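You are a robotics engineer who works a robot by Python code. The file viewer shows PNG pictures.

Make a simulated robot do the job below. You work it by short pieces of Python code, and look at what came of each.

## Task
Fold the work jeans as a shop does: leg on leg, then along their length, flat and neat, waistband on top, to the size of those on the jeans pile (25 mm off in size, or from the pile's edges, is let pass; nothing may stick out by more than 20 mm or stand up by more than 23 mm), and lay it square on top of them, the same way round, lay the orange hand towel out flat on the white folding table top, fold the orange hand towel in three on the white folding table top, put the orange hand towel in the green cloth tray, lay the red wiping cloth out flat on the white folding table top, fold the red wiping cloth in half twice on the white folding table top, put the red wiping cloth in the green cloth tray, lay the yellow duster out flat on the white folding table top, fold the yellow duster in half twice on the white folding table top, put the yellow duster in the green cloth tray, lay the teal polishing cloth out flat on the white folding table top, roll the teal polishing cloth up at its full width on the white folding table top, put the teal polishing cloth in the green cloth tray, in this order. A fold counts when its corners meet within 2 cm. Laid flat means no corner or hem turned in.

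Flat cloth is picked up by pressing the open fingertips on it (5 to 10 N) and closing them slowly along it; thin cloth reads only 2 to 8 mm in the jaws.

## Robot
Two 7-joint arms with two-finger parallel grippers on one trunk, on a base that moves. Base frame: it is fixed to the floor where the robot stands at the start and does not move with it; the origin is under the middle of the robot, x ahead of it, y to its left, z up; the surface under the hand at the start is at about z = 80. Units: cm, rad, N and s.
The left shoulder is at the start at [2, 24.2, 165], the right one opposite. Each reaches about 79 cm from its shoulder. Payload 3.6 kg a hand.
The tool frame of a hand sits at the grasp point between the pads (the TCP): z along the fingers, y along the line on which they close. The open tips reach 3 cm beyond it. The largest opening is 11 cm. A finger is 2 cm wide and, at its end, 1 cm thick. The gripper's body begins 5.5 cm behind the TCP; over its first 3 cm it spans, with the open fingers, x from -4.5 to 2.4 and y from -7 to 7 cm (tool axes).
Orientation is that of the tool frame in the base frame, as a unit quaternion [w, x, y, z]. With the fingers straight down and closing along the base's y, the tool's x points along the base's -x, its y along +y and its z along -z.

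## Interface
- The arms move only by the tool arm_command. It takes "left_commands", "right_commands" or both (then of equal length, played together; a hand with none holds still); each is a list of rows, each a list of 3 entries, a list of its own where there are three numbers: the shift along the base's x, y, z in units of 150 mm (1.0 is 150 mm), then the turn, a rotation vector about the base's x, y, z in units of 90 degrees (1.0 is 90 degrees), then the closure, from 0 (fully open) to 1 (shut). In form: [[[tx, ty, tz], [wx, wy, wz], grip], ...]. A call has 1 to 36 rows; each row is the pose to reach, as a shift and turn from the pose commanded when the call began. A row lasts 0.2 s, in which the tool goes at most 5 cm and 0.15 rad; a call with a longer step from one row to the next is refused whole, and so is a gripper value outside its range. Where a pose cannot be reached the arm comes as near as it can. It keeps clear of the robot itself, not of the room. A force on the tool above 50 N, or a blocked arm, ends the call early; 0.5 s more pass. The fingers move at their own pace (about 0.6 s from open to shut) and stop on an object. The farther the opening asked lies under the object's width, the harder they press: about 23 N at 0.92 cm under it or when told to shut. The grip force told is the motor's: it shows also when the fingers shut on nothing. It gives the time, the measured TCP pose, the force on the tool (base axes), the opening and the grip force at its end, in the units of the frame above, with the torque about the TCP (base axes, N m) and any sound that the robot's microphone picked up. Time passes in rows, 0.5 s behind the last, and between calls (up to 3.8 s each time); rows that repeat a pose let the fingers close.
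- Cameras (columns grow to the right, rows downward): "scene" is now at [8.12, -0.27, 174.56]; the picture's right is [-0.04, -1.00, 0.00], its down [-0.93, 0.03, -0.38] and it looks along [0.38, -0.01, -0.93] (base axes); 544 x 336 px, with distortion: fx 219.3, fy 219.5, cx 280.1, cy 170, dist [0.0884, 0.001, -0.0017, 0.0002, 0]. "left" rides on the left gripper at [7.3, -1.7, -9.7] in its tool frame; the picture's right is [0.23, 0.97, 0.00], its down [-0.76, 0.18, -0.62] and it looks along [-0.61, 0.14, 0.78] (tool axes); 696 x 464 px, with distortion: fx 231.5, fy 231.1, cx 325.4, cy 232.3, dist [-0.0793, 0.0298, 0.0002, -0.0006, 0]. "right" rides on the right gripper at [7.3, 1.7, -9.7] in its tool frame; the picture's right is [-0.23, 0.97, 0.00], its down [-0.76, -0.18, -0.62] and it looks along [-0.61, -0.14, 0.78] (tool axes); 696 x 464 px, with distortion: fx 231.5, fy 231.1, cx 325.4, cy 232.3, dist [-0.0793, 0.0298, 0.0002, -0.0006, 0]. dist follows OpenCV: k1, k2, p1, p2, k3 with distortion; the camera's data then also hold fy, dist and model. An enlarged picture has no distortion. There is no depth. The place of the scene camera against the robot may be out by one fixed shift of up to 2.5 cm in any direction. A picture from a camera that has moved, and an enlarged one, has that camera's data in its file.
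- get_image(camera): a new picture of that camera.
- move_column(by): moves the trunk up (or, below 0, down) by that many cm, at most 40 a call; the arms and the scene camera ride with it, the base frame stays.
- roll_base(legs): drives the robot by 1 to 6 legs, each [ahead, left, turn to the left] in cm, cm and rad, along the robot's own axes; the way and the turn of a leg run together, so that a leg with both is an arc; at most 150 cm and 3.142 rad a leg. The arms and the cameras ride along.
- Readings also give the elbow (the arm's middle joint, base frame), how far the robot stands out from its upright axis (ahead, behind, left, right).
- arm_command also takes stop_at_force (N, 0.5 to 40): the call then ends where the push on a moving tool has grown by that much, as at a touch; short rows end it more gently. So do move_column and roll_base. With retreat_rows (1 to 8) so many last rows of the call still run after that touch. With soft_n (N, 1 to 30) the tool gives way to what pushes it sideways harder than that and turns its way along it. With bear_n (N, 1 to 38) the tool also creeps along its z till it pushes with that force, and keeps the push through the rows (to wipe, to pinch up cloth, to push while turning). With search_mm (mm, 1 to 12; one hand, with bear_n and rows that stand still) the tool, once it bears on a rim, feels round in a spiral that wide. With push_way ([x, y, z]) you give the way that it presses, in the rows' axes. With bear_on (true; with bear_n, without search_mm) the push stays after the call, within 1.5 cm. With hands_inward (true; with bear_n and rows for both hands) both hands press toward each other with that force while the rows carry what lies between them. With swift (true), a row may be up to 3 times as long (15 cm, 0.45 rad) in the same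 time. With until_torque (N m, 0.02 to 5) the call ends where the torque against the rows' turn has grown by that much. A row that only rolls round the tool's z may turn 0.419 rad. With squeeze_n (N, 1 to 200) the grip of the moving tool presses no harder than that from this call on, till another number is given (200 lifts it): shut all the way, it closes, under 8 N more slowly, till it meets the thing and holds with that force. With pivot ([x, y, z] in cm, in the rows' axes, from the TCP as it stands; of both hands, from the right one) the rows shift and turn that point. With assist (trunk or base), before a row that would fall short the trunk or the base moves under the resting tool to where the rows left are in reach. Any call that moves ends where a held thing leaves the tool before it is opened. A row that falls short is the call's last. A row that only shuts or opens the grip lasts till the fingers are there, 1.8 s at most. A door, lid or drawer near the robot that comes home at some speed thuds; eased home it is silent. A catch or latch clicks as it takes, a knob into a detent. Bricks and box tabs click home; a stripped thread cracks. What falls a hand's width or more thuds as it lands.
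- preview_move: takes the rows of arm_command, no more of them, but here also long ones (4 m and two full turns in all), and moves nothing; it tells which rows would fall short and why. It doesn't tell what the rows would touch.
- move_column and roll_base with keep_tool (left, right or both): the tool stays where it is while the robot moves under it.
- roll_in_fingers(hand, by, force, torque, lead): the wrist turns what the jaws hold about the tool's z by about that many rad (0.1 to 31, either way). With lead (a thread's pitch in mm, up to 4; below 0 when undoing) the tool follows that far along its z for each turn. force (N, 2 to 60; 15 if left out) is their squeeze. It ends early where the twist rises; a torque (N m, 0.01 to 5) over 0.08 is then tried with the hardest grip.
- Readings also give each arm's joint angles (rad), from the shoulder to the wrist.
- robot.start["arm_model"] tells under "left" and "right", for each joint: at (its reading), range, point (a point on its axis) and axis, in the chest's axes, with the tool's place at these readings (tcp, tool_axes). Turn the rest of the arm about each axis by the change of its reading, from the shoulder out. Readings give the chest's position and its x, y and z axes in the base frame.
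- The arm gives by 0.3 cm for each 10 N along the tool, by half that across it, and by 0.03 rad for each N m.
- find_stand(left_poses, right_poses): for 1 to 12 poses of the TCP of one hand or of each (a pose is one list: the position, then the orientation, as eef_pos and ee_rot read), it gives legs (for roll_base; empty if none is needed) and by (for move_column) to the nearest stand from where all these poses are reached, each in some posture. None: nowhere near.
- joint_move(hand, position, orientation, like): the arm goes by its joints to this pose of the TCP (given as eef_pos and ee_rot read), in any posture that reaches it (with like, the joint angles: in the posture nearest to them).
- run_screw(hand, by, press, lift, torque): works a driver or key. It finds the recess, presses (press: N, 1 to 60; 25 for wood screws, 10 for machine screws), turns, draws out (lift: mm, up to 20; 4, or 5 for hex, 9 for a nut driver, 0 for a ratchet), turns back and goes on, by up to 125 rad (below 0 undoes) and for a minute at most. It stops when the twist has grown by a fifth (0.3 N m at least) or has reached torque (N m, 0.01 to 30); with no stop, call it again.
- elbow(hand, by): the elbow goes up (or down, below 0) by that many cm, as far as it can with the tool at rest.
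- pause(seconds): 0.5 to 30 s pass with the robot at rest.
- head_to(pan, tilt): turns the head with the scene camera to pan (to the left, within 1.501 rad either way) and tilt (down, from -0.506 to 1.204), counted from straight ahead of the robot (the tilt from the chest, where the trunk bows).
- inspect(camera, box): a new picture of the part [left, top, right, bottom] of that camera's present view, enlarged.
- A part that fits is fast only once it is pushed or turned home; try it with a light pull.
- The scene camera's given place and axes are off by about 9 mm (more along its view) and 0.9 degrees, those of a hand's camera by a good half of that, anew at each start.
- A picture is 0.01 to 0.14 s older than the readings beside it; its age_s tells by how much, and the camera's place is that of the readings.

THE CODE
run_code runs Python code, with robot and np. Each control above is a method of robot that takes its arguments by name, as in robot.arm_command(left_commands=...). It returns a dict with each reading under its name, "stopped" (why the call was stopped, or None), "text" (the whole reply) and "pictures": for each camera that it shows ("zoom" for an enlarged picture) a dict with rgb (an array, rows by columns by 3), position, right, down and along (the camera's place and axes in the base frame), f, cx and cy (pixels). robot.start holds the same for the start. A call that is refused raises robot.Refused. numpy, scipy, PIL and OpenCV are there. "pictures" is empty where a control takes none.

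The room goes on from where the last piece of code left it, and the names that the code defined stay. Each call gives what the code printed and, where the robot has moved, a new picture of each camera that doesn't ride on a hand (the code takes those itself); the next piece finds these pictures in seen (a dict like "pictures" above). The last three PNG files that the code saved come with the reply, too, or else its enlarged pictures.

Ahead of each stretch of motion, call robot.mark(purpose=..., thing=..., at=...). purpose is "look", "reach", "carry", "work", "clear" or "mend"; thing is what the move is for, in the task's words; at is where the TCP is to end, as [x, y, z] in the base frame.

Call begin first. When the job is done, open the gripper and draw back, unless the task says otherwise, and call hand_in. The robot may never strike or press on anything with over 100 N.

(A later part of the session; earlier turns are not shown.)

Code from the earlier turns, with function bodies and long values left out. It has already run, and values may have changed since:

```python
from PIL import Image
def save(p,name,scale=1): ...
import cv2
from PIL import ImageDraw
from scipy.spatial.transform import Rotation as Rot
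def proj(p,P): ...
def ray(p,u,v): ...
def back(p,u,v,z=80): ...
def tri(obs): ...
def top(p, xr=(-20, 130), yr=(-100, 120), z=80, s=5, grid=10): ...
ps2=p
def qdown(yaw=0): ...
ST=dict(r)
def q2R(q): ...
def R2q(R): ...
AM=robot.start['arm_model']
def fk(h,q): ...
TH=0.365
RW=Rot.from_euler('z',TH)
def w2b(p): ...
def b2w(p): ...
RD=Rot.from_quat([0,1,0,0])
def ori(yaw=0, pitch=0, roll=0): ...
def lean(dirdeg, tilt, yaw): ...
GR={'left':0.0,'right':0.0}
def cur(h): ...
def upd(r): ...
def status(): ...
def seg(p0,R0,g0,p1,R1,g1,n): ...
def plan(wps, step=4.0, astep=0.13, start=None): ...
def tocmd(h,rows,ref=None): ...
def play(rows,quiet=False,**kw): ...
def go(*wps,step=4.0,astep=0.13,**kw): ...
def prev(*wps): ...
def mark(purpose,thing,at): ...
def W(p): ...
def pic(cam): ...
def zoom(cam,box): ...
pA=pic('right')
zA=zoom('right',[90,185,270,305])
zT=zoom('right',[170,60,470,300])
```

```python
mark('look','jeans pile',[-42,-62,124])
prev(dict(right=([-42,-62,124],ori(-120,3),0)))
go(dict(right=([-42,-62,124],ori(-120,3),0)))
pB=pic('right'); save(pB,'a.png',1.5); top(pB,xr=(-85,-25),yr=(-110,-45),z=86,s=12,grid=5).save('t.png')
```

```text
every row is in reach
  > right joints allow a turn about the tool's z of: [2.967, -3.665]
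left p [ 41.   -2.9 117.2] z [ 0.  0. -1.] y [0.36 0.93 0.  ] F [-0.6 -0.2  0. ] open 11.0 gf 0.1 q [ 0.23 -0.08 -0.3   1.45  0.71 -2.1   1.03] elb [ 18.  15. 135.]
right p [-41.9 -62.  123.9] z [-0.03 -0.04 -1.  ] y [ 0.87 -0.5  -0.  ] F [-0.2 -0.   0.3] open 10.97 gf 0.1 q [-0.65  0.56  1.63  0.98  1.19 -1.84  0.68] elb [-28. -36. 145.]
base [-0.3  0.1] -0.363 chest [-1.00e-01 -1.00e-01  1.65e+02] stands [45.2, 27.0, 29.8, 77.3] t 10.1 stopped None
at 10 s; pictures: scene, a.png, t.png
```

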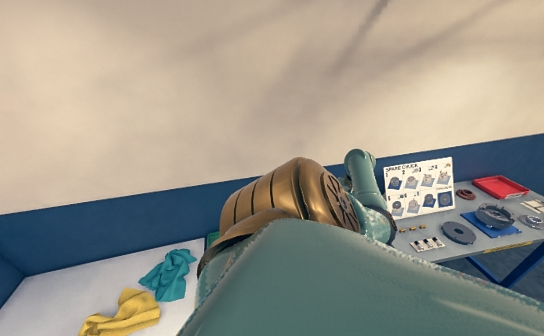

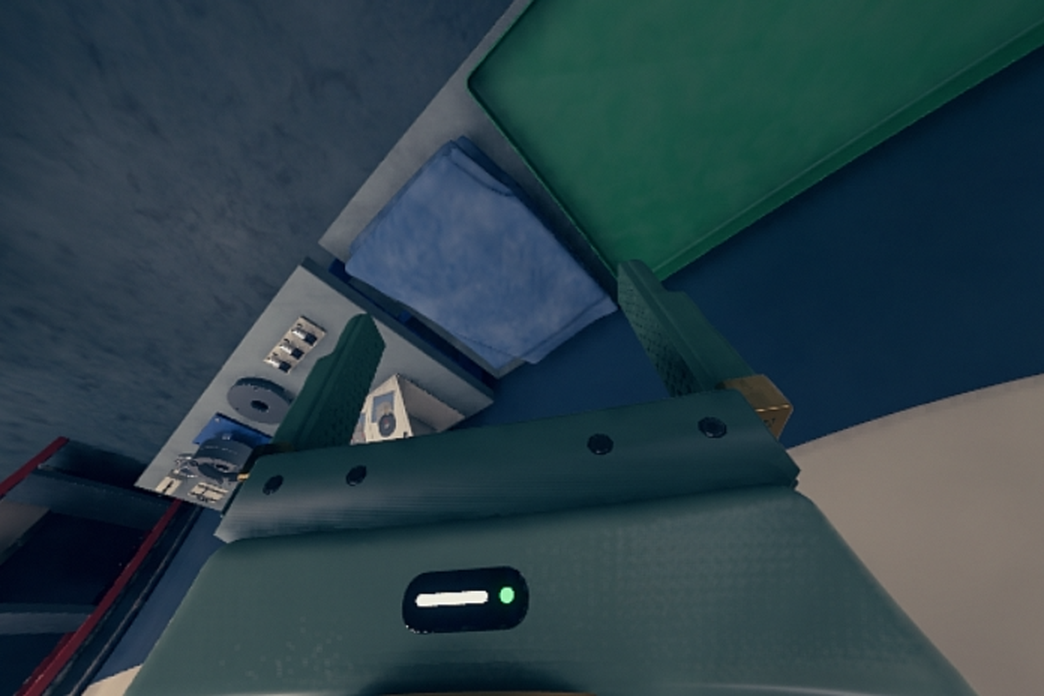

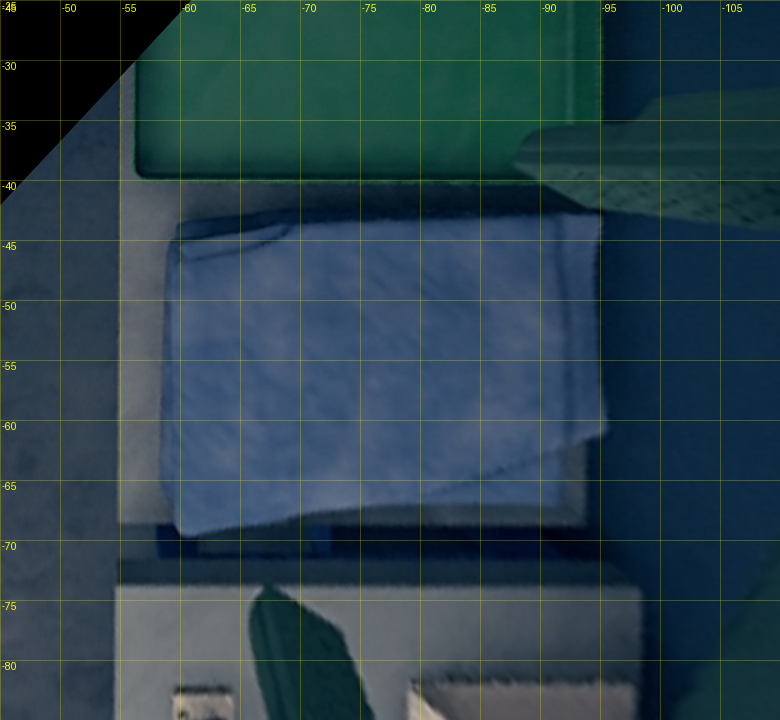

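```python
def bright(im,g=1.8):
    a=np.asarray(im).astype(float); return Image.fromarray(np.clip(a*g,0,255).astype(np.uint8))
zB=zoom('right',[200,80,440,260]); 
bright(Image.fromarray(zB['rgb']).resize((int(zB['rgb'].shape[1]*1.5),int(zB['rgb'].shape[0]*1.5)),Image.LANCZOS)).save('zB.png')
zB2=zoom('right',[310,170,420,255]); bright(Image.fromarray(zB2['rgb']).resize((int(zB2['rgb'].shape[1]*1.5),int(zB2['rgb'].shape[0]*1.5)),Image.LANCZOS)).save('zB2.png')
zB3=zoom('right',[220,85,350,195]); bright(Image.fromarray(zB3['rgb']).resize((int(zB3['rgb'].shape[1]*1.5),int(zB3['rgb'].shape[0]*1.5)),Image.LANCZOS)).save('zB3.png')
print(zB['rgb'].shape,zB2['rgb'].shape,zB3['rgb'].shape)
```

```text
(460, 696, 3) (460, 696, 3) (460, 696, 3)
at 10 s; pictures: zB.png, zB2.png, zB3.png
```

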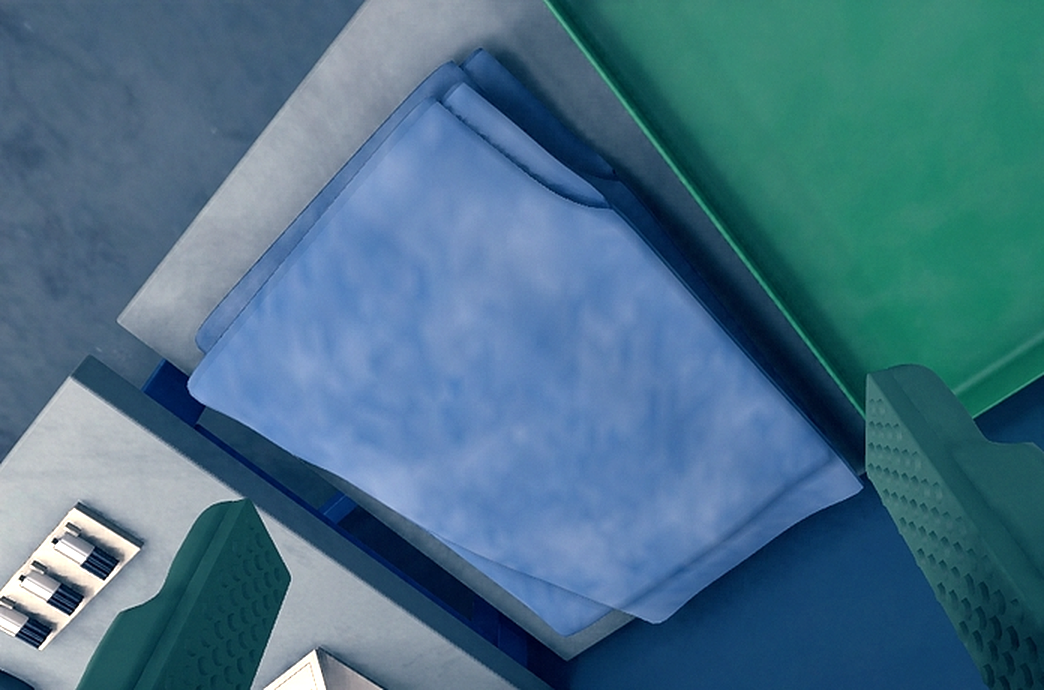

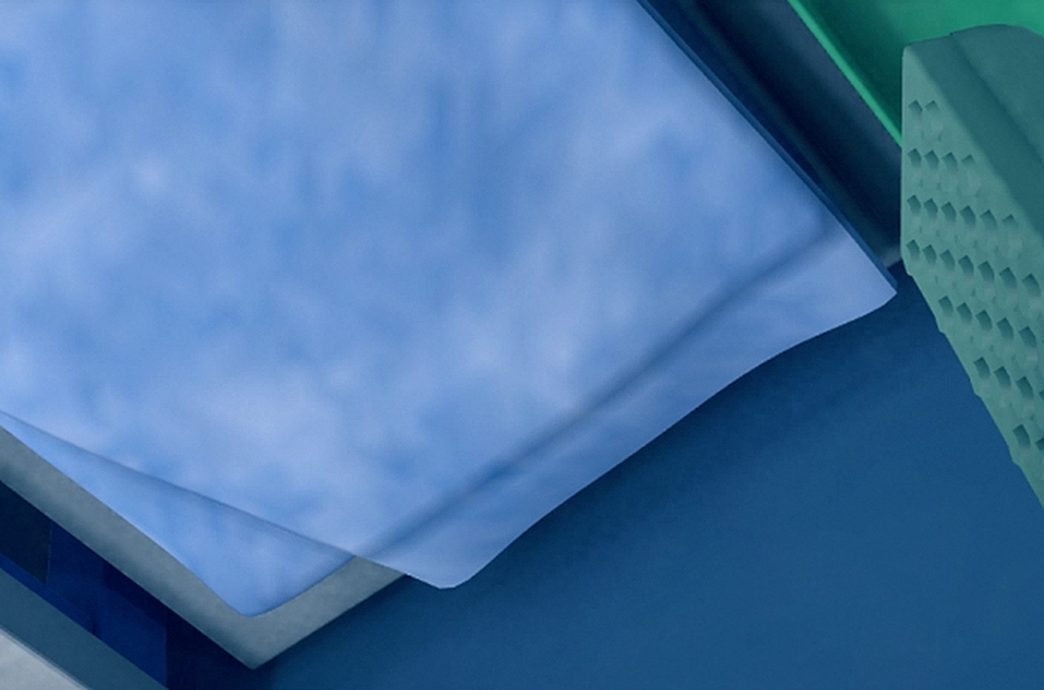

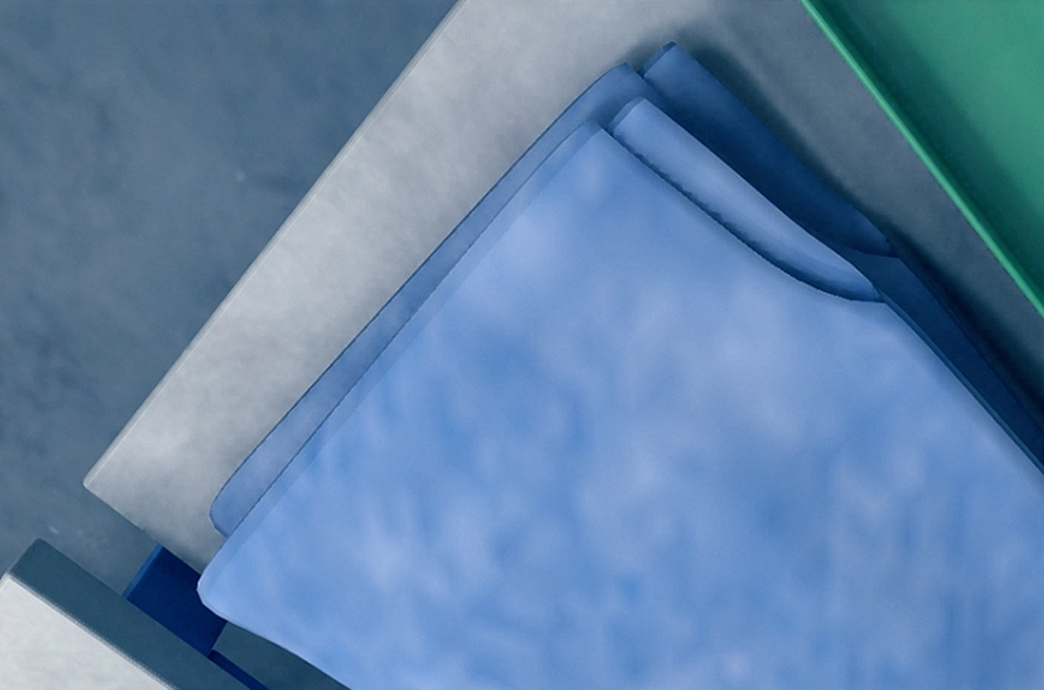

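```python
f=1/1.5
pairs={'top front -u':((132,345),(189,385)),'top notch corner':((477,186),(438,101)),'leg corner':((512,182),(462,83)),'low leg corner':((567,138),(480,48)),'low front -u':((168,290),(197,340)),'side table corner':((68,227),(118,320)),'notch':((686,321),(611,208))}
for k,(a,b) in pairs.items():
    X,e=tri([(zA,a[0]*f,a[1]*f),(zB,b[0]*f,b[1]*f)]); print(k,np.round(X,1),np.round(e,2))
print('tray corner',tri([(zA,551*f,58*f),(pB,468*f,82*f)]))
for z in (86,87,88):
    print(z,[np.round(back(zB,u*f,v*f,z)[:2],1).tolist() for u,v in[(863,488),(660,623),(565,635),(189,385),(438,101),(462,83),(611,208)]])
```

```text
top front -u [-70.9 -60.3  83.5] [0.03 0.03]
top notch corner [-47.3 -60.1  83.2] [0.18 0.18]
leg corner [-45.8 -60.5  83.1] [0.08 0.08]
low leg corner [-44.4 -60.4  80.1] [0.05 0.05]
low front -u [-69.3 -59.1  81. ] [0.07 0.07]
side table corner [-73.3 -54.8  78.8] [0.01 0.01]
notch [-44.2 -70.4  83.2] [0.13 0.13]
tray corner (array([-39.66030099, -56.46265986,  82.60678416]), [np.float64(0.15913889880013066), np.float64(0.1591388988001306)])
86 [[-43.0, -95.3], [-60.7, -95.9], [-66.9, -91.8], [-69.1, -60.0], [-46.7, -60.1], [-45.2, -60.3], [-43.7, -69.7]]
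87 [[-42.9, -94.5], [-60.2, -95.0], [-66.3, -91.0], [-68.4, -60.0], [-46.5, -60.0], [-45.1, -60.2], [-43.6, -69.5]]
88 [[-42.7, -93.6], [-59.7, -94.2], [-65.6, -90.3], [-67.7, -59.9], [-46.2, -59.9], [-44.9, -60.1], [-43.4, -69.2]]
at 10 s; pictures: none, as the robot has not moved
```

```python
for z in (82,83.3):
    print(z,[np.round(back(zB,u*f,v*f,z)[:2],1).tolist() for u,v in[(863,488),(660,623),(565,635),(189,385),(438,101),(462,83),(611,208)]])
top(zB,xr=(-80,-35),yr=(-105,-50),z=83.3,s=16,grid=5).save('pile_top.png')
mark('reach','work jeans',[33,-25,120])
go(dict(right=([0,-50,122],ori(-80),0)),dict(right=([25,-38,120],ori(-21),0)),step=4.8,astep=0.145)
r=upd(robot.roll_base(legs=[[0,0,0.363]])); status()
r=upd(robot.head_to(pan=0,tilt=0.85))
r=upd(robot.move_column(by=-38,keep_tool='both')); print(r['text']); status()
```

```text
82 [[-43.6, -98.6], [-62.8, -99.3], [-69.5, -94.8], [-71.9, -60.4], [-47.5, -60.4], [-46.0, -60.7], [-44.3, -70.9]]
83.3 [[-43.4, -97.5], [-62.1, -98.2], [-68.7, -93.8], [-71.0, -60.3], [-47.3, -60.3], [-45.7, -60.6], [-44.1, -70.5]]
  > right joints allow a turn about the tool's z of: [0.698, -4.189]
left p [ 41.   -2.9 117.2] z [ 0.  0. -1.] y [0.36 0.93 0.  ] F [-0.  -0.4  0.1] open 11.0 gf 0.0 q [ 0.23 -0.08 -0.3   1.45  0.71 -2.1   1.03] elb [ 18.  15. 135.]
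right p [ 24.9 -37.9 119.9] z [ 0.   -0.01 -1.  ] y [ 0.36  0.93 -0.01] F [-0.6 -0.2  0.7] open 10.97 gf 0.1 q [ 0.1   0.07  0.    1.73  0.91 -2.31  0.86] elb [ -2. -28. 134.]
base [-0.3  0.1] -0.363 chest [-1.000e-01 -1.000e-01  1.649e+02] stands [45.2, 27.0, 29.9, 33.6] t 14.3 stopped None
left p [ 39.3  11.7 117.2] z [ 0.  0. -1.] y [0.01 1.   0.  ] F [-0.3 -0.1  0.9] open 11.0 gf 0.1 q [ 0.23 -0.08 -0.3   1.45  0.71 -2.1   1.03] elb [ 12.  21. 136.]
right p [ 36.7 -26.8 120. ] z [ 0.01 -0.   -1.  ] y [ 0.01  1.   -0.  ] F [-1.   0.6 -0.3] open 10.97 gf 0.0 q [ 0.1   0.07  0.01  1.73  0.91 -2.31  0.86] elb [  8. -26. 134.]
base [-0.2 -0.1] -0.002 chest [-1.00e-01 -0.00e+00  1.65e+02] stands [45.2, 30.1, 29.8, 33.6] t 16.0 stopped None
time_s: 18.9
left_eef_pos: [32.55, 24.95, 117.18]
left_ee_rot: [0.0, -0.179, 0.984, 0.0]
left_contact_force: [-0.2, 0.2, 0.0]
left_moment: [0.0, 0.02, 0.02]
left_opening: 11.0
left_grip_force: 0.0
left_joint angles: [0.227, -0.096, -0.283, 1.496, 0.728, -2.164, 1.047]
left_elbow: [3.8, 23.1, 134.29]
left hand out of reach, approached as far as the arm can: row 1
right_eef_pos: [43.82, -11.94, 119.97]
right_ee_rot: [0.004, -0.176, 0.984, -0.002]
right_contact_force: [0.4, -0.6, -0.6]
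right_moment: [0.01, 0.0, -0.01]
right_opening: 10.97
right_grip_force: 0.1
right_joint angles: [0.112, 0.047, 0.03, 1.763, 0.939, -2.382, 0.881]
right_elbow: [16.99, -21.17, 132.86]
trunk travel left (down, up): [-74.8, 1.5]
robot x, y, heading: [-0.16, -0.2, 0.361]
stands out: [45.2, 30.1, 30.0, 33.6]
chest position: [0.14, 0.02, 163.9]
chest axes: [[0.936, 0.352, 0.0002], [-0.352, 0.936, 0.0001], [-0.0002, -0.0002, 1.0]]
head pan, tilt: [0.0, 0.848]
left p [ 39.3  11.7 117.2] z [ 0.  0. -1.] y [0.01 1.   0.  ] F [-0.1  0.3  0. ] open 11.0 gf 0.0 q [ 0.23 -0.1  -0.28  1.5   0.73 -2.16  1.05] elb [ 12.  20. 134.]
right p [ 36.7 -26.8 120. ] z [ 0.01 -0.01 -1.  ] y [ 0.01  1.   -0.01] F [ 0.2 -0.7 -0.6] open 10.97 gf 0.1 q [ 0.11  0.05  0.03  1.76  0.94 -2.38  0.88] elb [  8. -26. 133.]
base [-0.2 -0.1] -0.004 chest [ 1.000e-01 -0.000e+00  1.639e+02] stands [45.2, 30.1, 30.0, 33.6] t 18.9 stopped None
at 19 s; pictures: scene, pile_top.png
```

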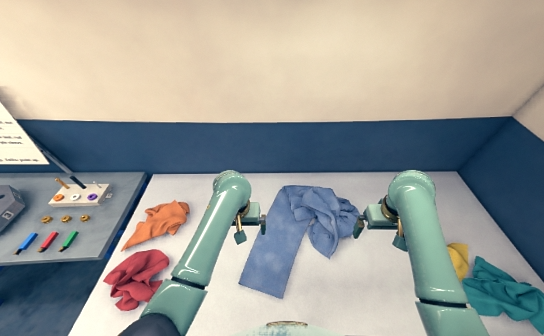

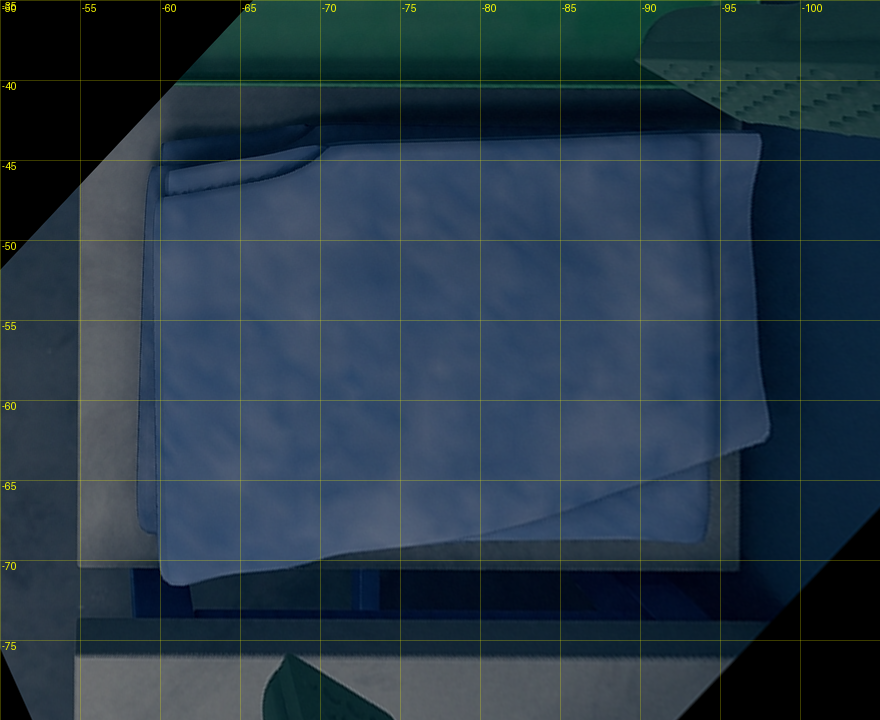

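```python
def topm(ps,xr,yr,z=80,s=6,grid=10,gain=1.0):
    xs=np.arange(xr[1],xr[0],-1/s); ys=np.arange(yr[1],yr[0],-1/s)
    X,Y=np.meshgrid(xs,ys,indexing='ij'); out=np.zeros(X.shape+(3,),np.uint8)
    for p in ps:
        uv=proj(p,np.stack([X,Y,np.full_like(X,z)],-1)).astype(np.float32); H,Wd=p['rgb'].shape[:2]
        m=(uv[...,0]>=1)&(uv[...,0]<Wd-2)&(uv[...,1]>=1)&(uv[...,1]<H-2)
        im=cv2.remap(np.asarray(p['rgb']).astype(np.uint8),uv[...,0],uv[...,1],cv2.INTER_CUBIC); out[m]=im[m]
    im=bright(out,gain); d=ImageDraw.Draw(im,'RGBA')
    if grid:
        for x in range(int(np.ceil(xr[0]/grid))*grid,int(xr[1])+1,grid):
            r=(xr[1]-x)*s; d.line([(0,r),(im.width,r)],fill=(255,0,0,45)); d.text((2,r),str(x),fill=(255,0,0,255))
        for y in range(int(np.ceil(yr[0]/grid))*grid,int(yr[1])+1,grid):
            c=(yr[1]-y)*s; d.line([(c,0),(c,im.height)],fill=(255,0,0,45)); d.text((c+2,2),str(y),fill=(255,0,0,255))
    return im
def boxof(p,xr,yr,z=(80,),pad=2):
    P=np.array([[x,y,zz] for x in np.linspace(*xr,5) for y in np.linspace(*yr,5) for zz in z]); uv=proj(p,P); uv=uv[uv[:,0]>-5000]
    H,Wd=p['rgb'].shape[:2]
    return [max(0,uv[:,0].min()-pad),max(0,uv[:,1].min()-pad),min(Wd,uv[:,0].max()+pad),min(H,uv[:,1].max()+pad)]
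def survey(cam,xr,yr,z=80,s=8,nx=1,ny=2,grid=10,gain=1.0,name='t.png'):
    p=pic(cam); ps=[p]; ex=np.linspace(*xr,nx+1); ey=np.linspace(*yr,ny+1)
    for i in range(nx):
        for j in range(ny):
            b=boxof(p,ex[i:i+2],ey[j:j+2],(z,))
            if b[2]-b[0]>12 and b[3]-b[1]>12: ps.append(zoom(cam,b))
    topm(ps,xr,yr,z,s,grid,gain).save(name); return ps
S0=survey('scene',(10,100),(-105,80),s=7,ny=4)
zs=zoom('scene',[230,175,370,305]); save(zs,'z.png',2)
from scipy.optimize import least_squares
def ik(h,p,R,chest,q0=None,tries=6,head=0.0):
    Rh=Rot.from_euler('z',head)
    pc=Rh.inv().apply(np.asarray(p,float)-np.asarray(chest,float)); Rc=(Rh.inv()*R).as_matrix()
    lo,hi=np.array(AM[h]['range']).T; best=None; rng=np.random.default_rng(0)
    q00=np.array(q0 if q0 is not None else ST[h+'_joint angles'])
    for t in range(tries):
        qi=np.clip(q00+(rng.normal(size=7)*0.6 if t else 0),lo+.03,hi-.03)
        def res(q):
            a,M,_=fk(h,q); return np.r_[a-pc,20*Rot.from_matrix(M@Rc.T).as_rotvec(),0.01*(q-q00)]
        s=least_squares(res,qi,bounds=(lo+.02,hi-.02),max_nfev=60); e=np.linalg.norm(s.fun[:6])
        if best is None or e<best[0]-0.02: best=(e,s.x)
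        if e<0.05: break
    return best
print(ik('left',[55,20,83],ori(0),[0,0,125]))
```

```text
(np.float64(1.9751403765948455e-05), array([ 0.81055469,  0.00909283, -0.23090695,  0.74908756,  0.77135744,
       -1.87589862,  0.74823284]))
at 19 s; pictures: t.png, z.png
```

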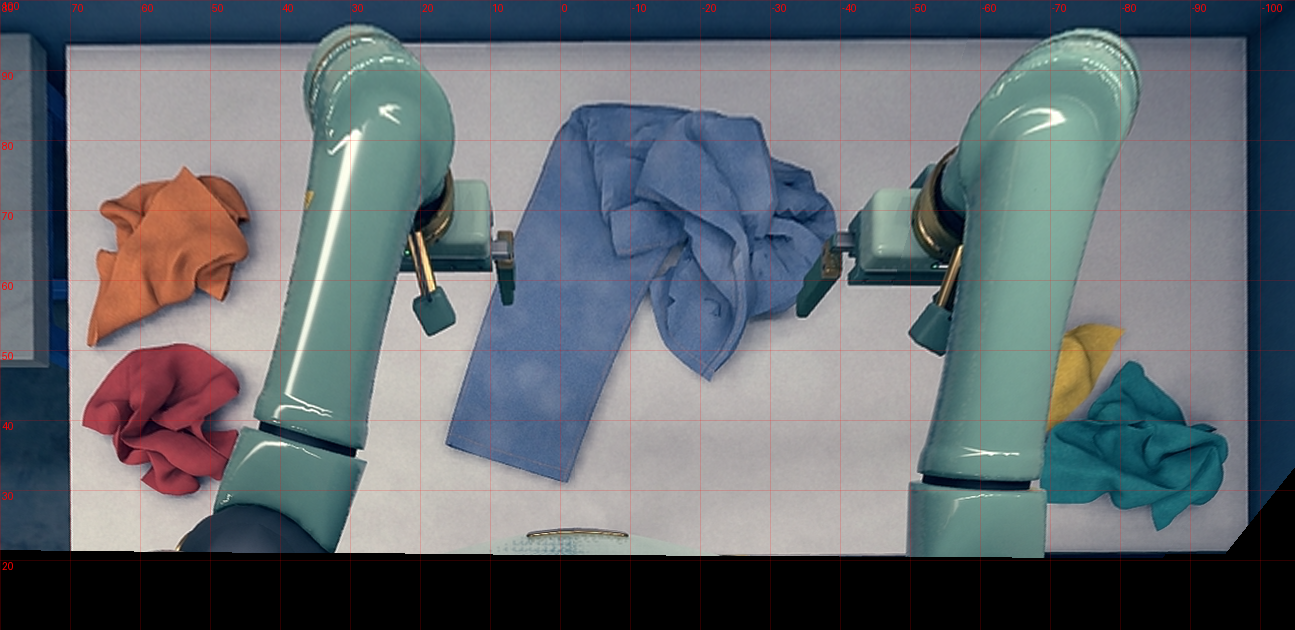

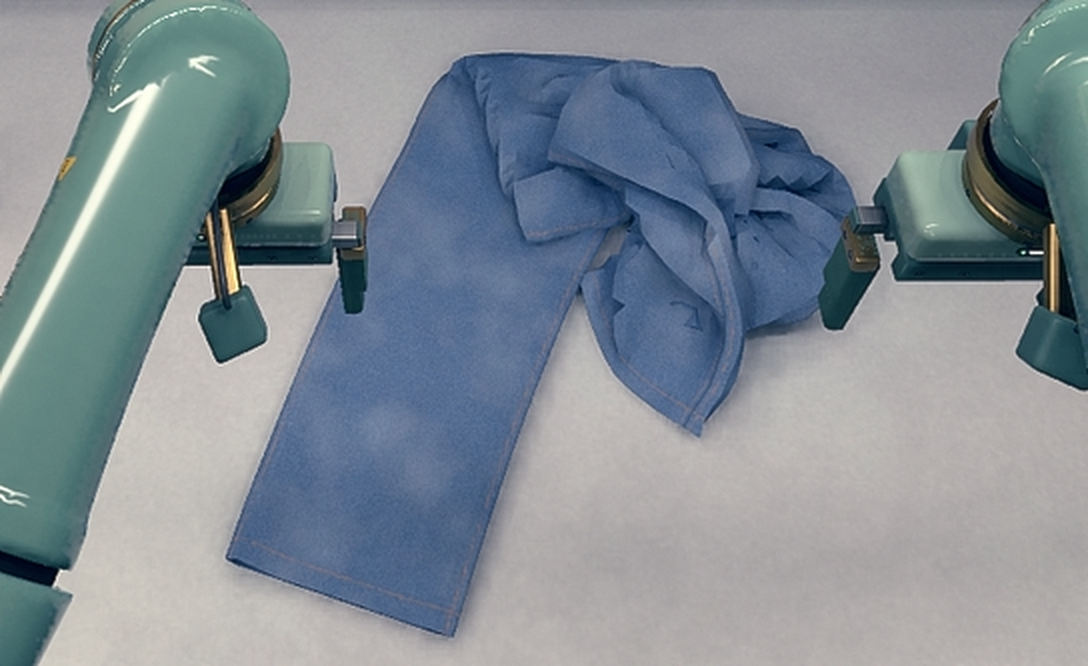

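```python
SL0=survey('left',(20,95),(-45,30),s=10,ny=2,grid=5,name='tl.png',gain=1.2)
SR0=survey('right',(20,95),(-70,5),s=10,ny=2,grid=5,name='tr.png',gain=1.6)
prev(dict(left=([34,7,129],ori(-108),0.5),right=([50,-17,129],ori(37),0.5)))
prev(dict(left=([34,7,129],ori(72),0.5)))
prev(dict(left=([34,7,129],ori(-18),0.5)))
```

```text
every row is in reach
every row is in reach
every row is in reach
at 19 s; pictures: scene, tl.png, tr.png
```

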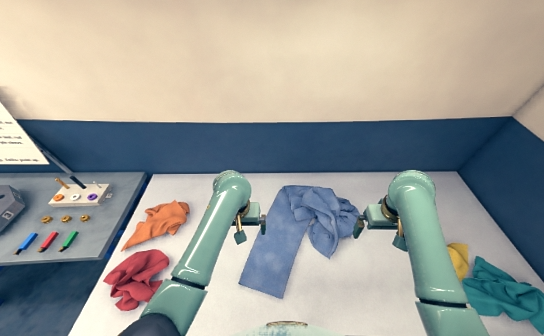

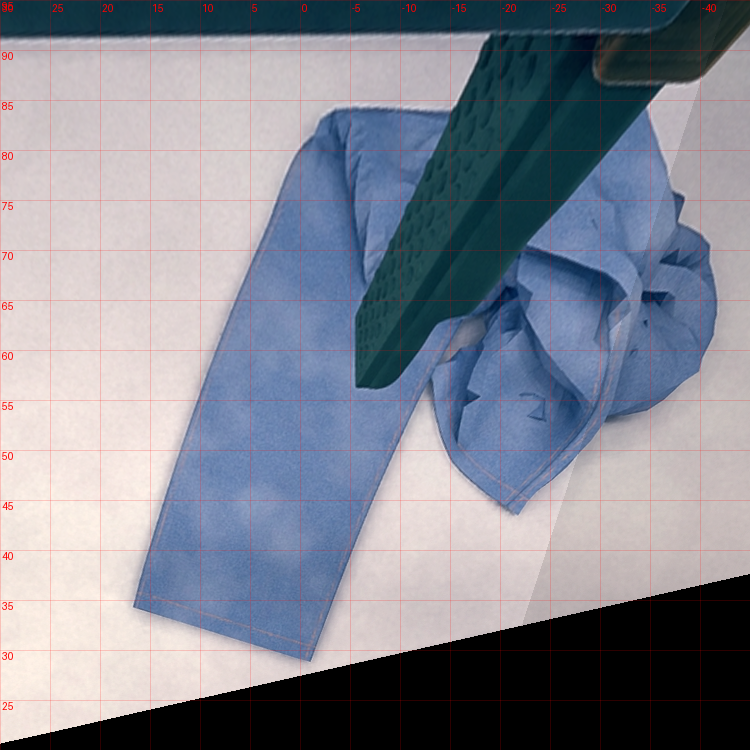

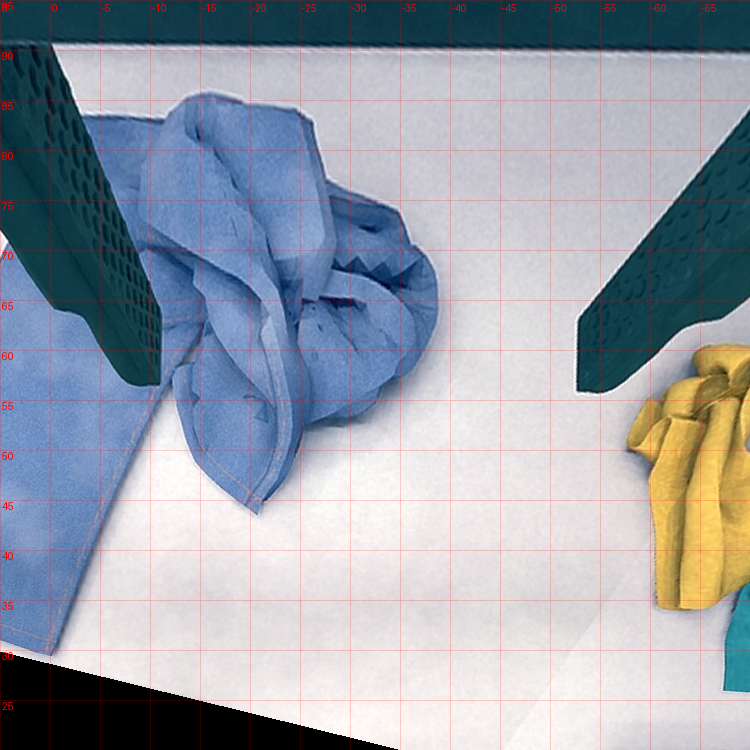

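```python
gA=np.array([35.1,7.0]); gB=np.array([50.3,-18.0])
mark('reach','work jeans',[*gA,83])
go(dict(left=([*gA,129],ori(-107),0.55),right=([gB[0]-2,gB[1],130],ori(41),0.55)),astep=0.145)
r=upd(robot.move_column(by=-36)); print(r['stopped']); status(); print(r['chest axes'])
```

```text
> left joints allow a turn about the tool's z of: [3.316, -2.793] | right joints allow a turn about the tool's z of: [1.047, -3.665]
left p [ 35.2   7.  129. ] z [-0.01 -0.   -1.  ] y [ 0.96 -0.29 -0.  ] F [-0.8 -0.1  0.4] open 4.9 gf 0.1 q [ 0.51  0.22 -0.82  1.87  1.76 -2.74  0.3 ] elb [ 19.  29. 137.]
right p [ 48.6 -17.9 130.1] z [-0.  0. -1.] y [-0.66  0.76  0.  ] F [ 0.6  0.4 -0.2] open 4.91 gf 0.0 q [ 0.58 -0.09 -0.1   1.43  1.15 -2.72  0.57] elb [ 21. -21. 139.]
base [-0.2 -0.1] -0.004 chest [ 1.000e-01 -1.000e-01  1.635e+02] stands [54.1, 30.1, 35.4, 30.0] t 22.9 stopped None
None
left p [35.1  6.9 93. ] z [-0.  0. -1.] y [ 0.96 -0.29 -0.  ] F [ 0.2 -0.2 -0.1] open 4.9 gf 0.0 q [ 1.11  0.47 -1.49  1.98  1.7  -1.96  0.26] elb [ 30.  35. 113.]
right p [ 48.3 -18.   94. ] z [-0.  0. -1.] y [-0.66  0.76  0.  ] F [-0.3  0.7 -0.8] open 4.91 gf 0.0 q [ 0.57 -0.25  0.06  1.59  1.01 -2.86  0.5 ] elb [ 22. -17. 102.]
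base [-0.2 -0.1] -0.004 chest [ 3.000e+00 -1.000e-01  1.274e+02] stands [54.0, 30.1, 41.6, 30.7] t 27.9 stopped None
[[0.9329, 0.3509, -0.0807], [-0.352, 0.936, -0.0001], [0.0755, 0.0285, 0.9967]]
at 28 s; pictures: scene
```

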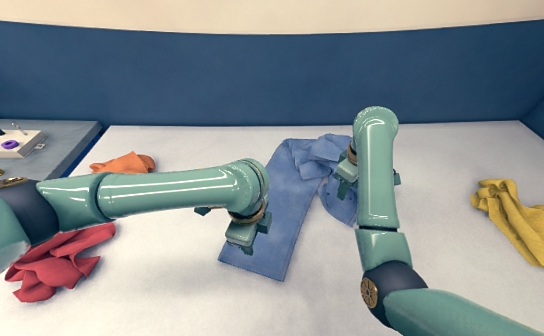

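```python
go(dict(left=([*gA,85.5],None,None),right=([*gB,87],None,None)),step=2.5)
a=pic('left'); b=pic('right'); save(a,'a.png',1.3); save(b,'b.png',1.3)
```

```text
> left joints allow a turn about the tool's z of: [2.967, -2.967] | right joints allow a turn about the tool's z of: [1.396, -3.491]
left p [35.2  7.1 85.5] z [-0. -0. -1.] y [ 0.96 -0.29 -0.  ] F [-0.1 -0.1 -0.2] open 4.9 gf 0.1 q [ 0.95  0.44 -1.51  1.82  1.47 -1.8   0.09] elb [ 28.  35. 109.]
right p [ 50.2 -17.9  87. ] z [-0.  0. -1.] y [-0.66  0.76  0.  ] F [-0.  -0.1  0.3] open 4.91 gf 0.1 q [ 0.58 -0.02 -0.18  1.34  0.93 -2.32  0.32] elb [ 22. -23. 101.]
base [-0.2 -0.1] -0.004 chest [ 3.000e+00 -1.000e-01  1.274e+02] stands [56.2, 30.1, 40.7, 29.6] t 29.8 stopped None
at 30 s; pictures: scene, a.png, b.png
```

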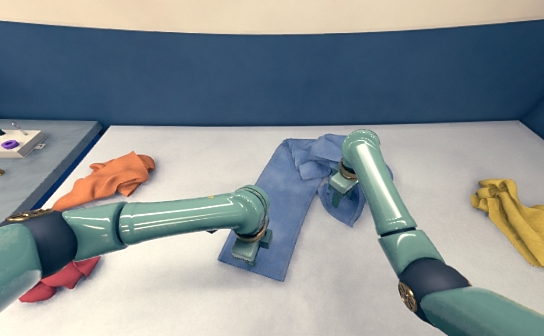

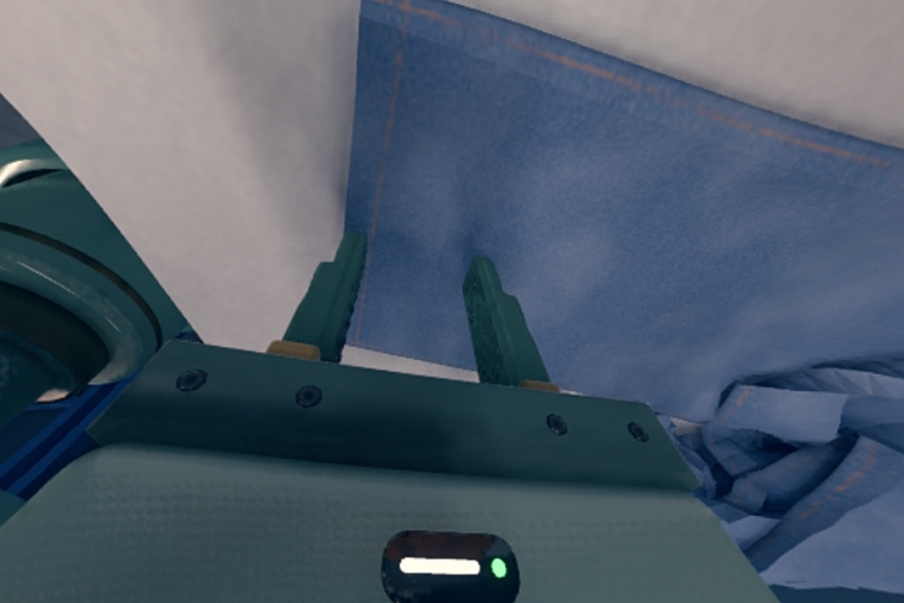

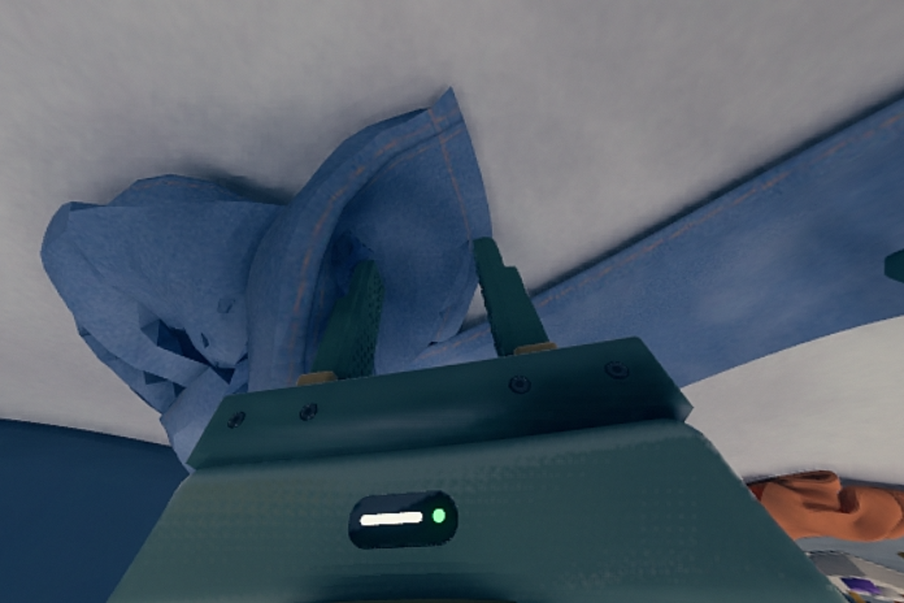

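```python
go(dict(left=([*gA,84.2],None,None),right=([*gB,84.6],None,None)),step=1.5,quiet=True)
go(dict(left=(),right=(),n=4),bear_n=7)
if all(ST[h+'_contact_force'][2]>4 for h in('left','right')):
    go(dict(left=(None,None,1),right=(None,None,1),n=7),dict(left=(),right=(),n=2),bear_n=7)
a=pic('left'); b=pic('right'); save(a,'a.png',1.3); save(b,'b.png',1.3)
```

```text
> left joints allow a turn about the tool's z of: [2.967, -2.967] | right joints allow a turn about the tool's z of: [1.571, -3.491]
  > left joints allow a turn about the tool's z of: [2.967, -2.967] | right joints allow a turn about the tool's z of: [1.745, -3.491]
left p [34.9  7.1 83.4] z [-0.  0. -1.] y [ 0.96 -0.29 -0.  ] F [-1.  -0.1  2.1] open 4.9 gf 0.3 q [ 0.92  0.43 -1.52  1.77  1.41 -1.75  0.04] elb [ 27.  34. 108.]
right p [ 50.3 -18.2  83.8] z [-0.  0. -1.] y [-0.66  0.75  0.  ] F [ 0.3 -0.6  2.1] open 4.91 gf 0.1 q [ 0.57  0.02 -0.24  1.25  0.87 -2.14  0.24] elb [ 22. -24. 101.]
base [-0.2 -0.1] -0.004 chest [ 2.900e+00 -1.000e-01  1.274e+02] stands [56.3, 30.1, 40.4, 29.7] t 31.9 stopped None
at 32 s; pictures: scene, a.png, b.png
```

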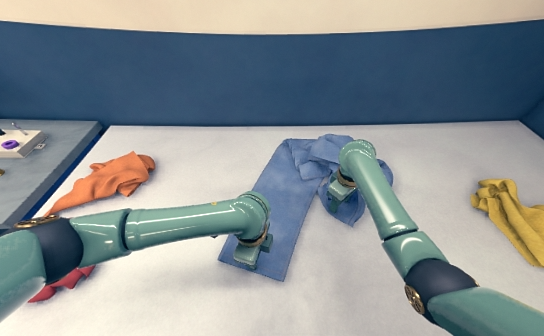

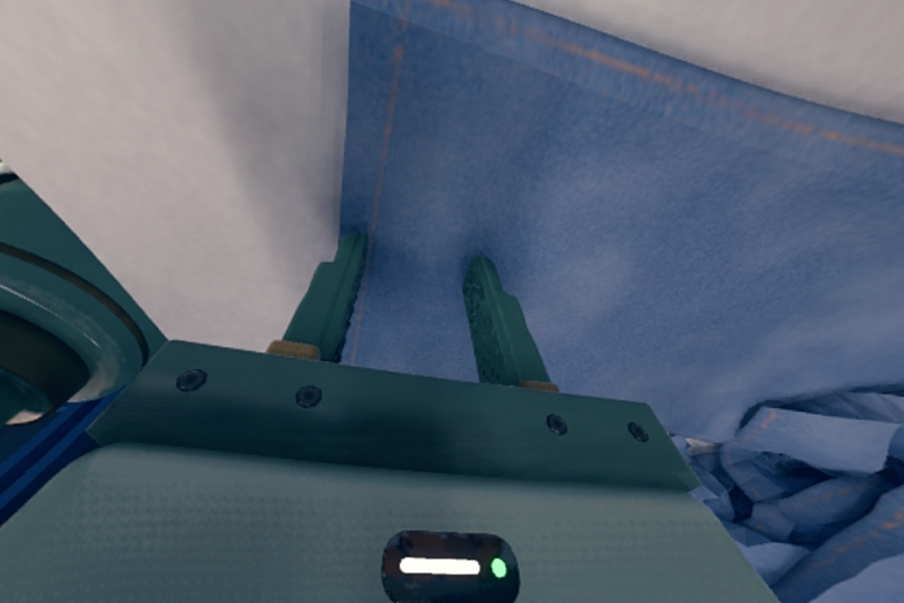

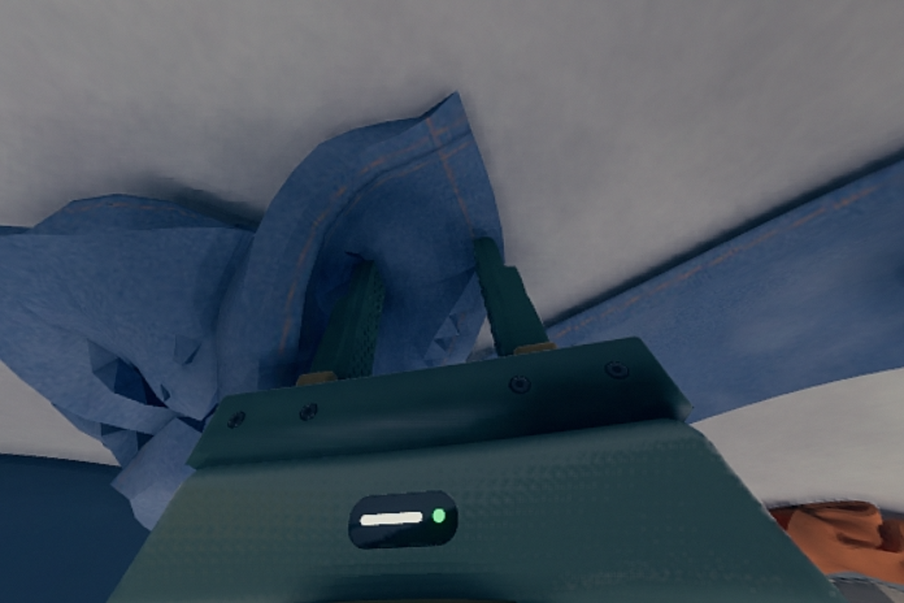

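```python
go(dict(left=(),right=(),n=3),dict(left=(None,None,1),right=(None,None,1),n=7),dict(left=(),right=(),n=2),bear_n=7)
a=pic('left'); b=pic('right'); save(a,'a.png',1.3); save(b,'b.png',1.3)
```

```text
> left joints allow a turn about the tool's z of: [2.967, -2.967] | right joints allow a turn about the tool's z of: [1.745, -3.491]
left p [34.9  7.  83.5] z [ 0.  0. -1.] y [ 0.96 -0.3   0.  ] F [-0.1  1.1  7.5] open 0.89 gf 22.1 q [ 0.92  0.43 -1.52  1.77  1.41 -1.76  0.04] elb [ 27.  34. 108.]
right p [ 50.4 -18.1  83.2] z [-0. -0. -1.] y [-0.66  0.76  0.  ] F [-1.3  0.7  5.6] open 0.39 gf 8.5 q [ 0.58  0.02 -0.25  1.23  0.86 -2.11  0.23] elb [ 22. -24. 101.]
base [-0.2 -0.1] -0.004 chest [2.800e+00 1.000e-01 1.274e+02] stands [56.4, 30.1, 40.3, 29.8] t 39.7 stopped None
at 40 s; pictures: scene, a.png, b.png
```

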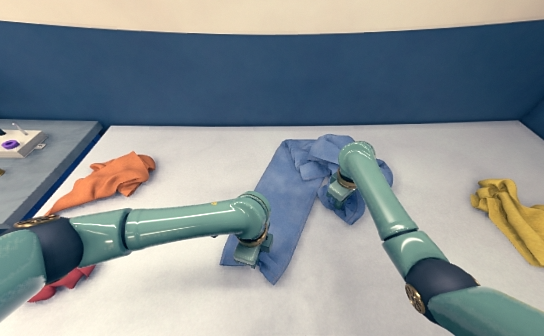

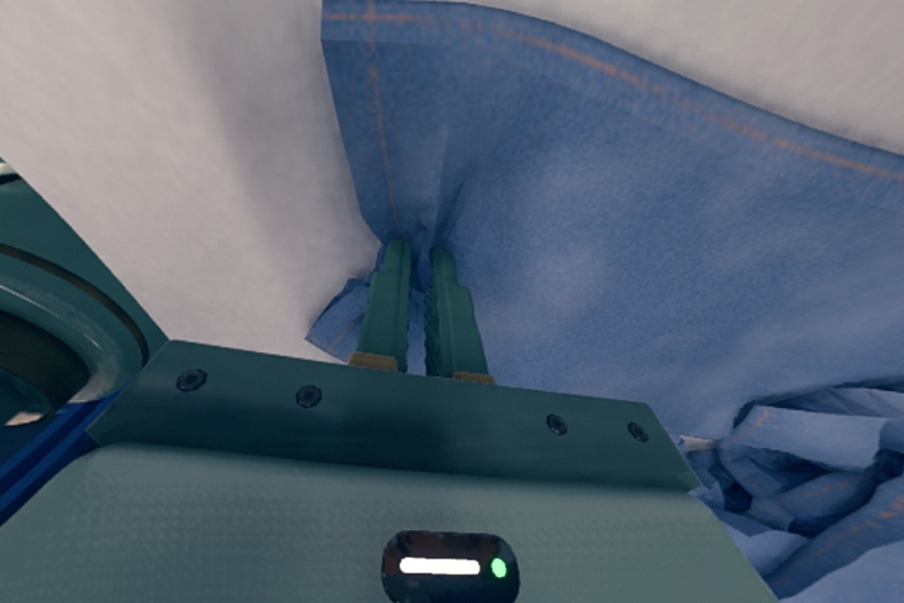

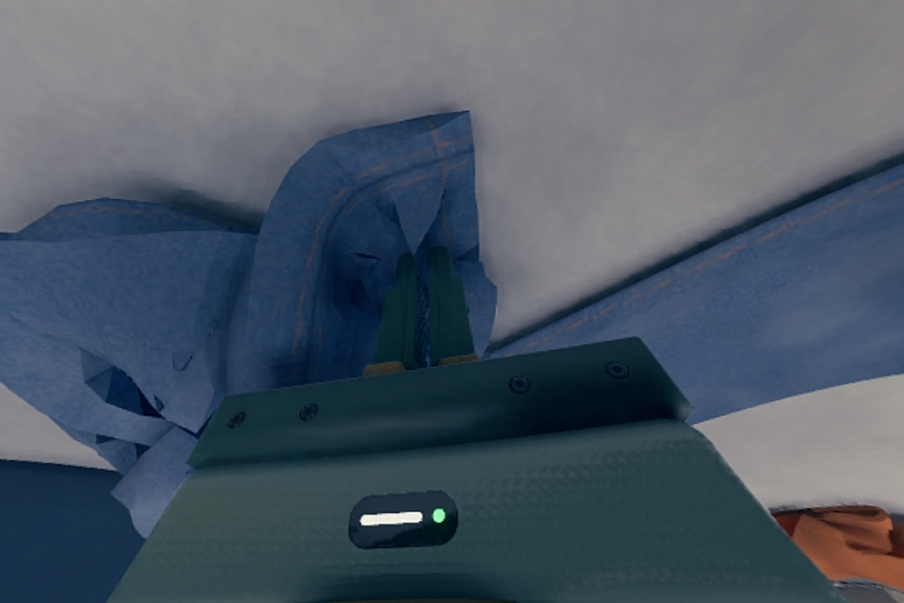

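```python
import re
_play=play
def play(rows,quiet=False,**kw):
    n=len(next(iter(rows.values()))); k=int(np.ceil(n/36)); m=int(np.ceil(n/k)); r=None
    for i in range(0,n,m):
        a={h+'_commands':tocmd(h,rows[h][i:i+m]) for h in rows}
        r=upd(robot.arm_command(**a,**kw))
        for h in rows: GR[h]=rows[h][min(i+m,n)-1][2]
        extra=[l for l in r['text'].split('\n') if l.strip() and 'joints allow' not in l and not any(l.startswith(k) for k in('time_s','left_','right_','trunk tr','robot x','stands out','chest ','head pan'))]
        if extra: print('  >',' | '.join(extra))
        if r['stopped']: print('STOPPED',r['stopped']); break
        bad=[h for h in rows if np.linalg.norm(cur(h)[0]-rows[h][min(i+m,n)-1][0])>3 and 'bear_n' not in kw]
        if bad: print('OFF',bad); break
    if not quiet: status()
    return r
def hands(sc=1.0,gain=1.3):
    a=pic('left'); b=pic('right')
    im=np.hstack([a['rgb'][::-1,::-1],b['rgb'][::-1,::-1]]); bright(im,gain).save('hands.png'); return a,b
mark('carry','work jeans',[46,14,112])
go(dict(left=([36,7,90],None,1),right=([50,-18,90],None,1),step=2.5),dict(left=([46,14,112],lean(0,35,-90),1),right=([48,-20,112],lean(0,35,90),1)),step=3.5)
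hands()
```

```text
left p [ 46.2  14.  111.8] z [ 0.57  0.   -0.82] y [0.82 0.   0.57] F [ 0.9 -0.7 -1. ] open 0.56 gf 14.1 q [ 1.43  0.7  -1.33  2.22  1.58 -2.07  0.54] elb [ 30.  42. 122.]
right p [ 47.9 -20.2 111.9] z [ 0.58 -0.01 -0.82] y [-0.82  0.   -0.58] F [-0.1 -0.4 -1. ] open 0.33 gf 7.1 q [ 1.08  0.76 -0.89  2.2   1.55 -2.19  0.26] elb [ 26. -44. 116.]
base [-0.2 -0.1] -0.004 chest [  3.1   0.  127.4] stands [50.8, 30.1, 48.9, 51.5] t 43.5 stopped None
at 44 s; pictures: scene, hands.png
```

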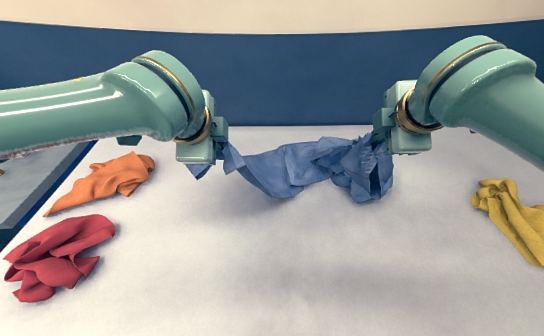

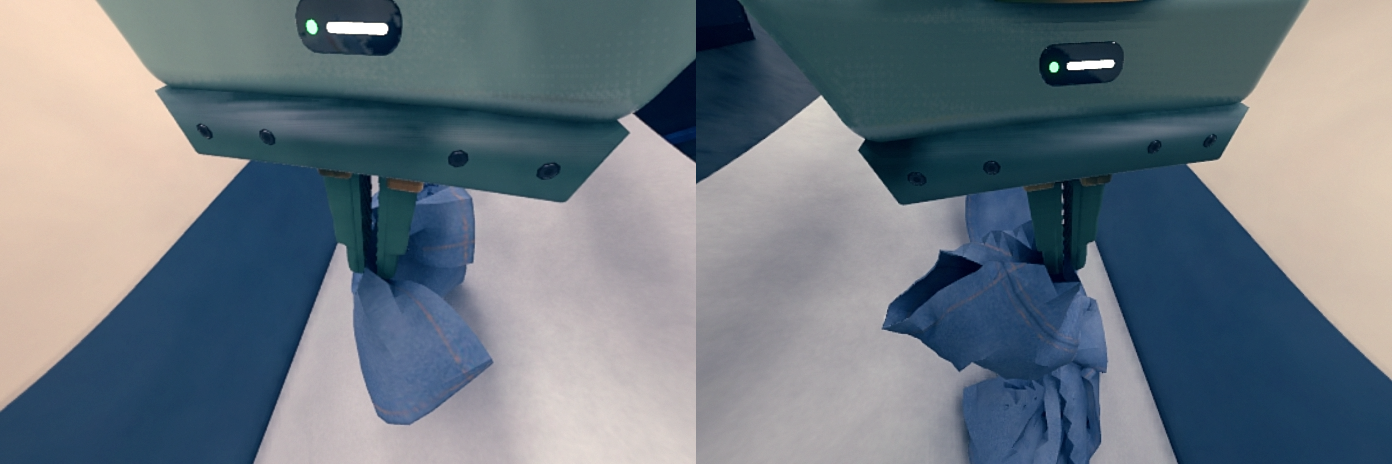

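```python
mark('carry','work jeans',[50,14,180])
r=upd(robot.move_column(by=36)); status()
prev(dict(left=([52,14,180],lean(0,75,-90),1),right=([52,-22,180],lean(0,75,90),1)))
if not r['stopped']:
    go(dict(left=([52,14,178],lean(0,75,-90),1),right=([52,-22,178],lean(0,75,90),1)),step=3)
hands()
```

```text
left p [ 46.2  14.  147.7] z [ 0.57  0.   -0.82] y [0.82 0.   0.57] F [-0.5  0.2 -2.6] open 0.56 gf 14.4 q [ 1.47  0.7  -1.46  2.12  1.52 -1.88  0.43] elb [ 28.  42. 161.]
right p [ 48.1 -20.  147.6] z [ 0.57 -0.   -0.82] y [-0.82 -0.   -0.57] F [ 0.9 -0.4 -2.4] open 0.33 gf 7.6 q [ 1.22  0.81 -1.15  2.08  1.49 -1.92  0.18] elb [ 24. -45. 157.]
base [-0.2 -0.1] -0.004 chest [1.000e-01 1.000e-01 1.634e+02] stands [50.9, 30.1, 48.5, 52.0] t 49.2 stopped None
every row is in reach
left p [ 52.   14.1 178. ] z [ 0.96 -0.   -0.26] y [ 0.26 -0.    0.96] F [ 0.5 -0.2 -3.2] open 0.6 gf 14.7 q [ 1.84  0.62 -1.22  1.96  1.32 -1.9   0.22] elb [ 28.  40. 171.]
right p [ 51.9 -21.9 177.9] z [ 0.97  0.   -0.26] y [-0.26 -0.   -0.97] F [ 0.6  0.5 -3. ] open 0.36 gf 8.6 q [ 1.6   0.76 -0.9   2.    1.29 -1.88 -0.04] elb [ 26. -44. 166.]
base [-0.2 -0.1] -0.004 chest [0.000e+00 1.000e-01 1.634e+02] stands [55.3, 30.1, 47.1, 51.5] t 52.1 stopped None
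at 53 s; pictures: scene, hands.png
```

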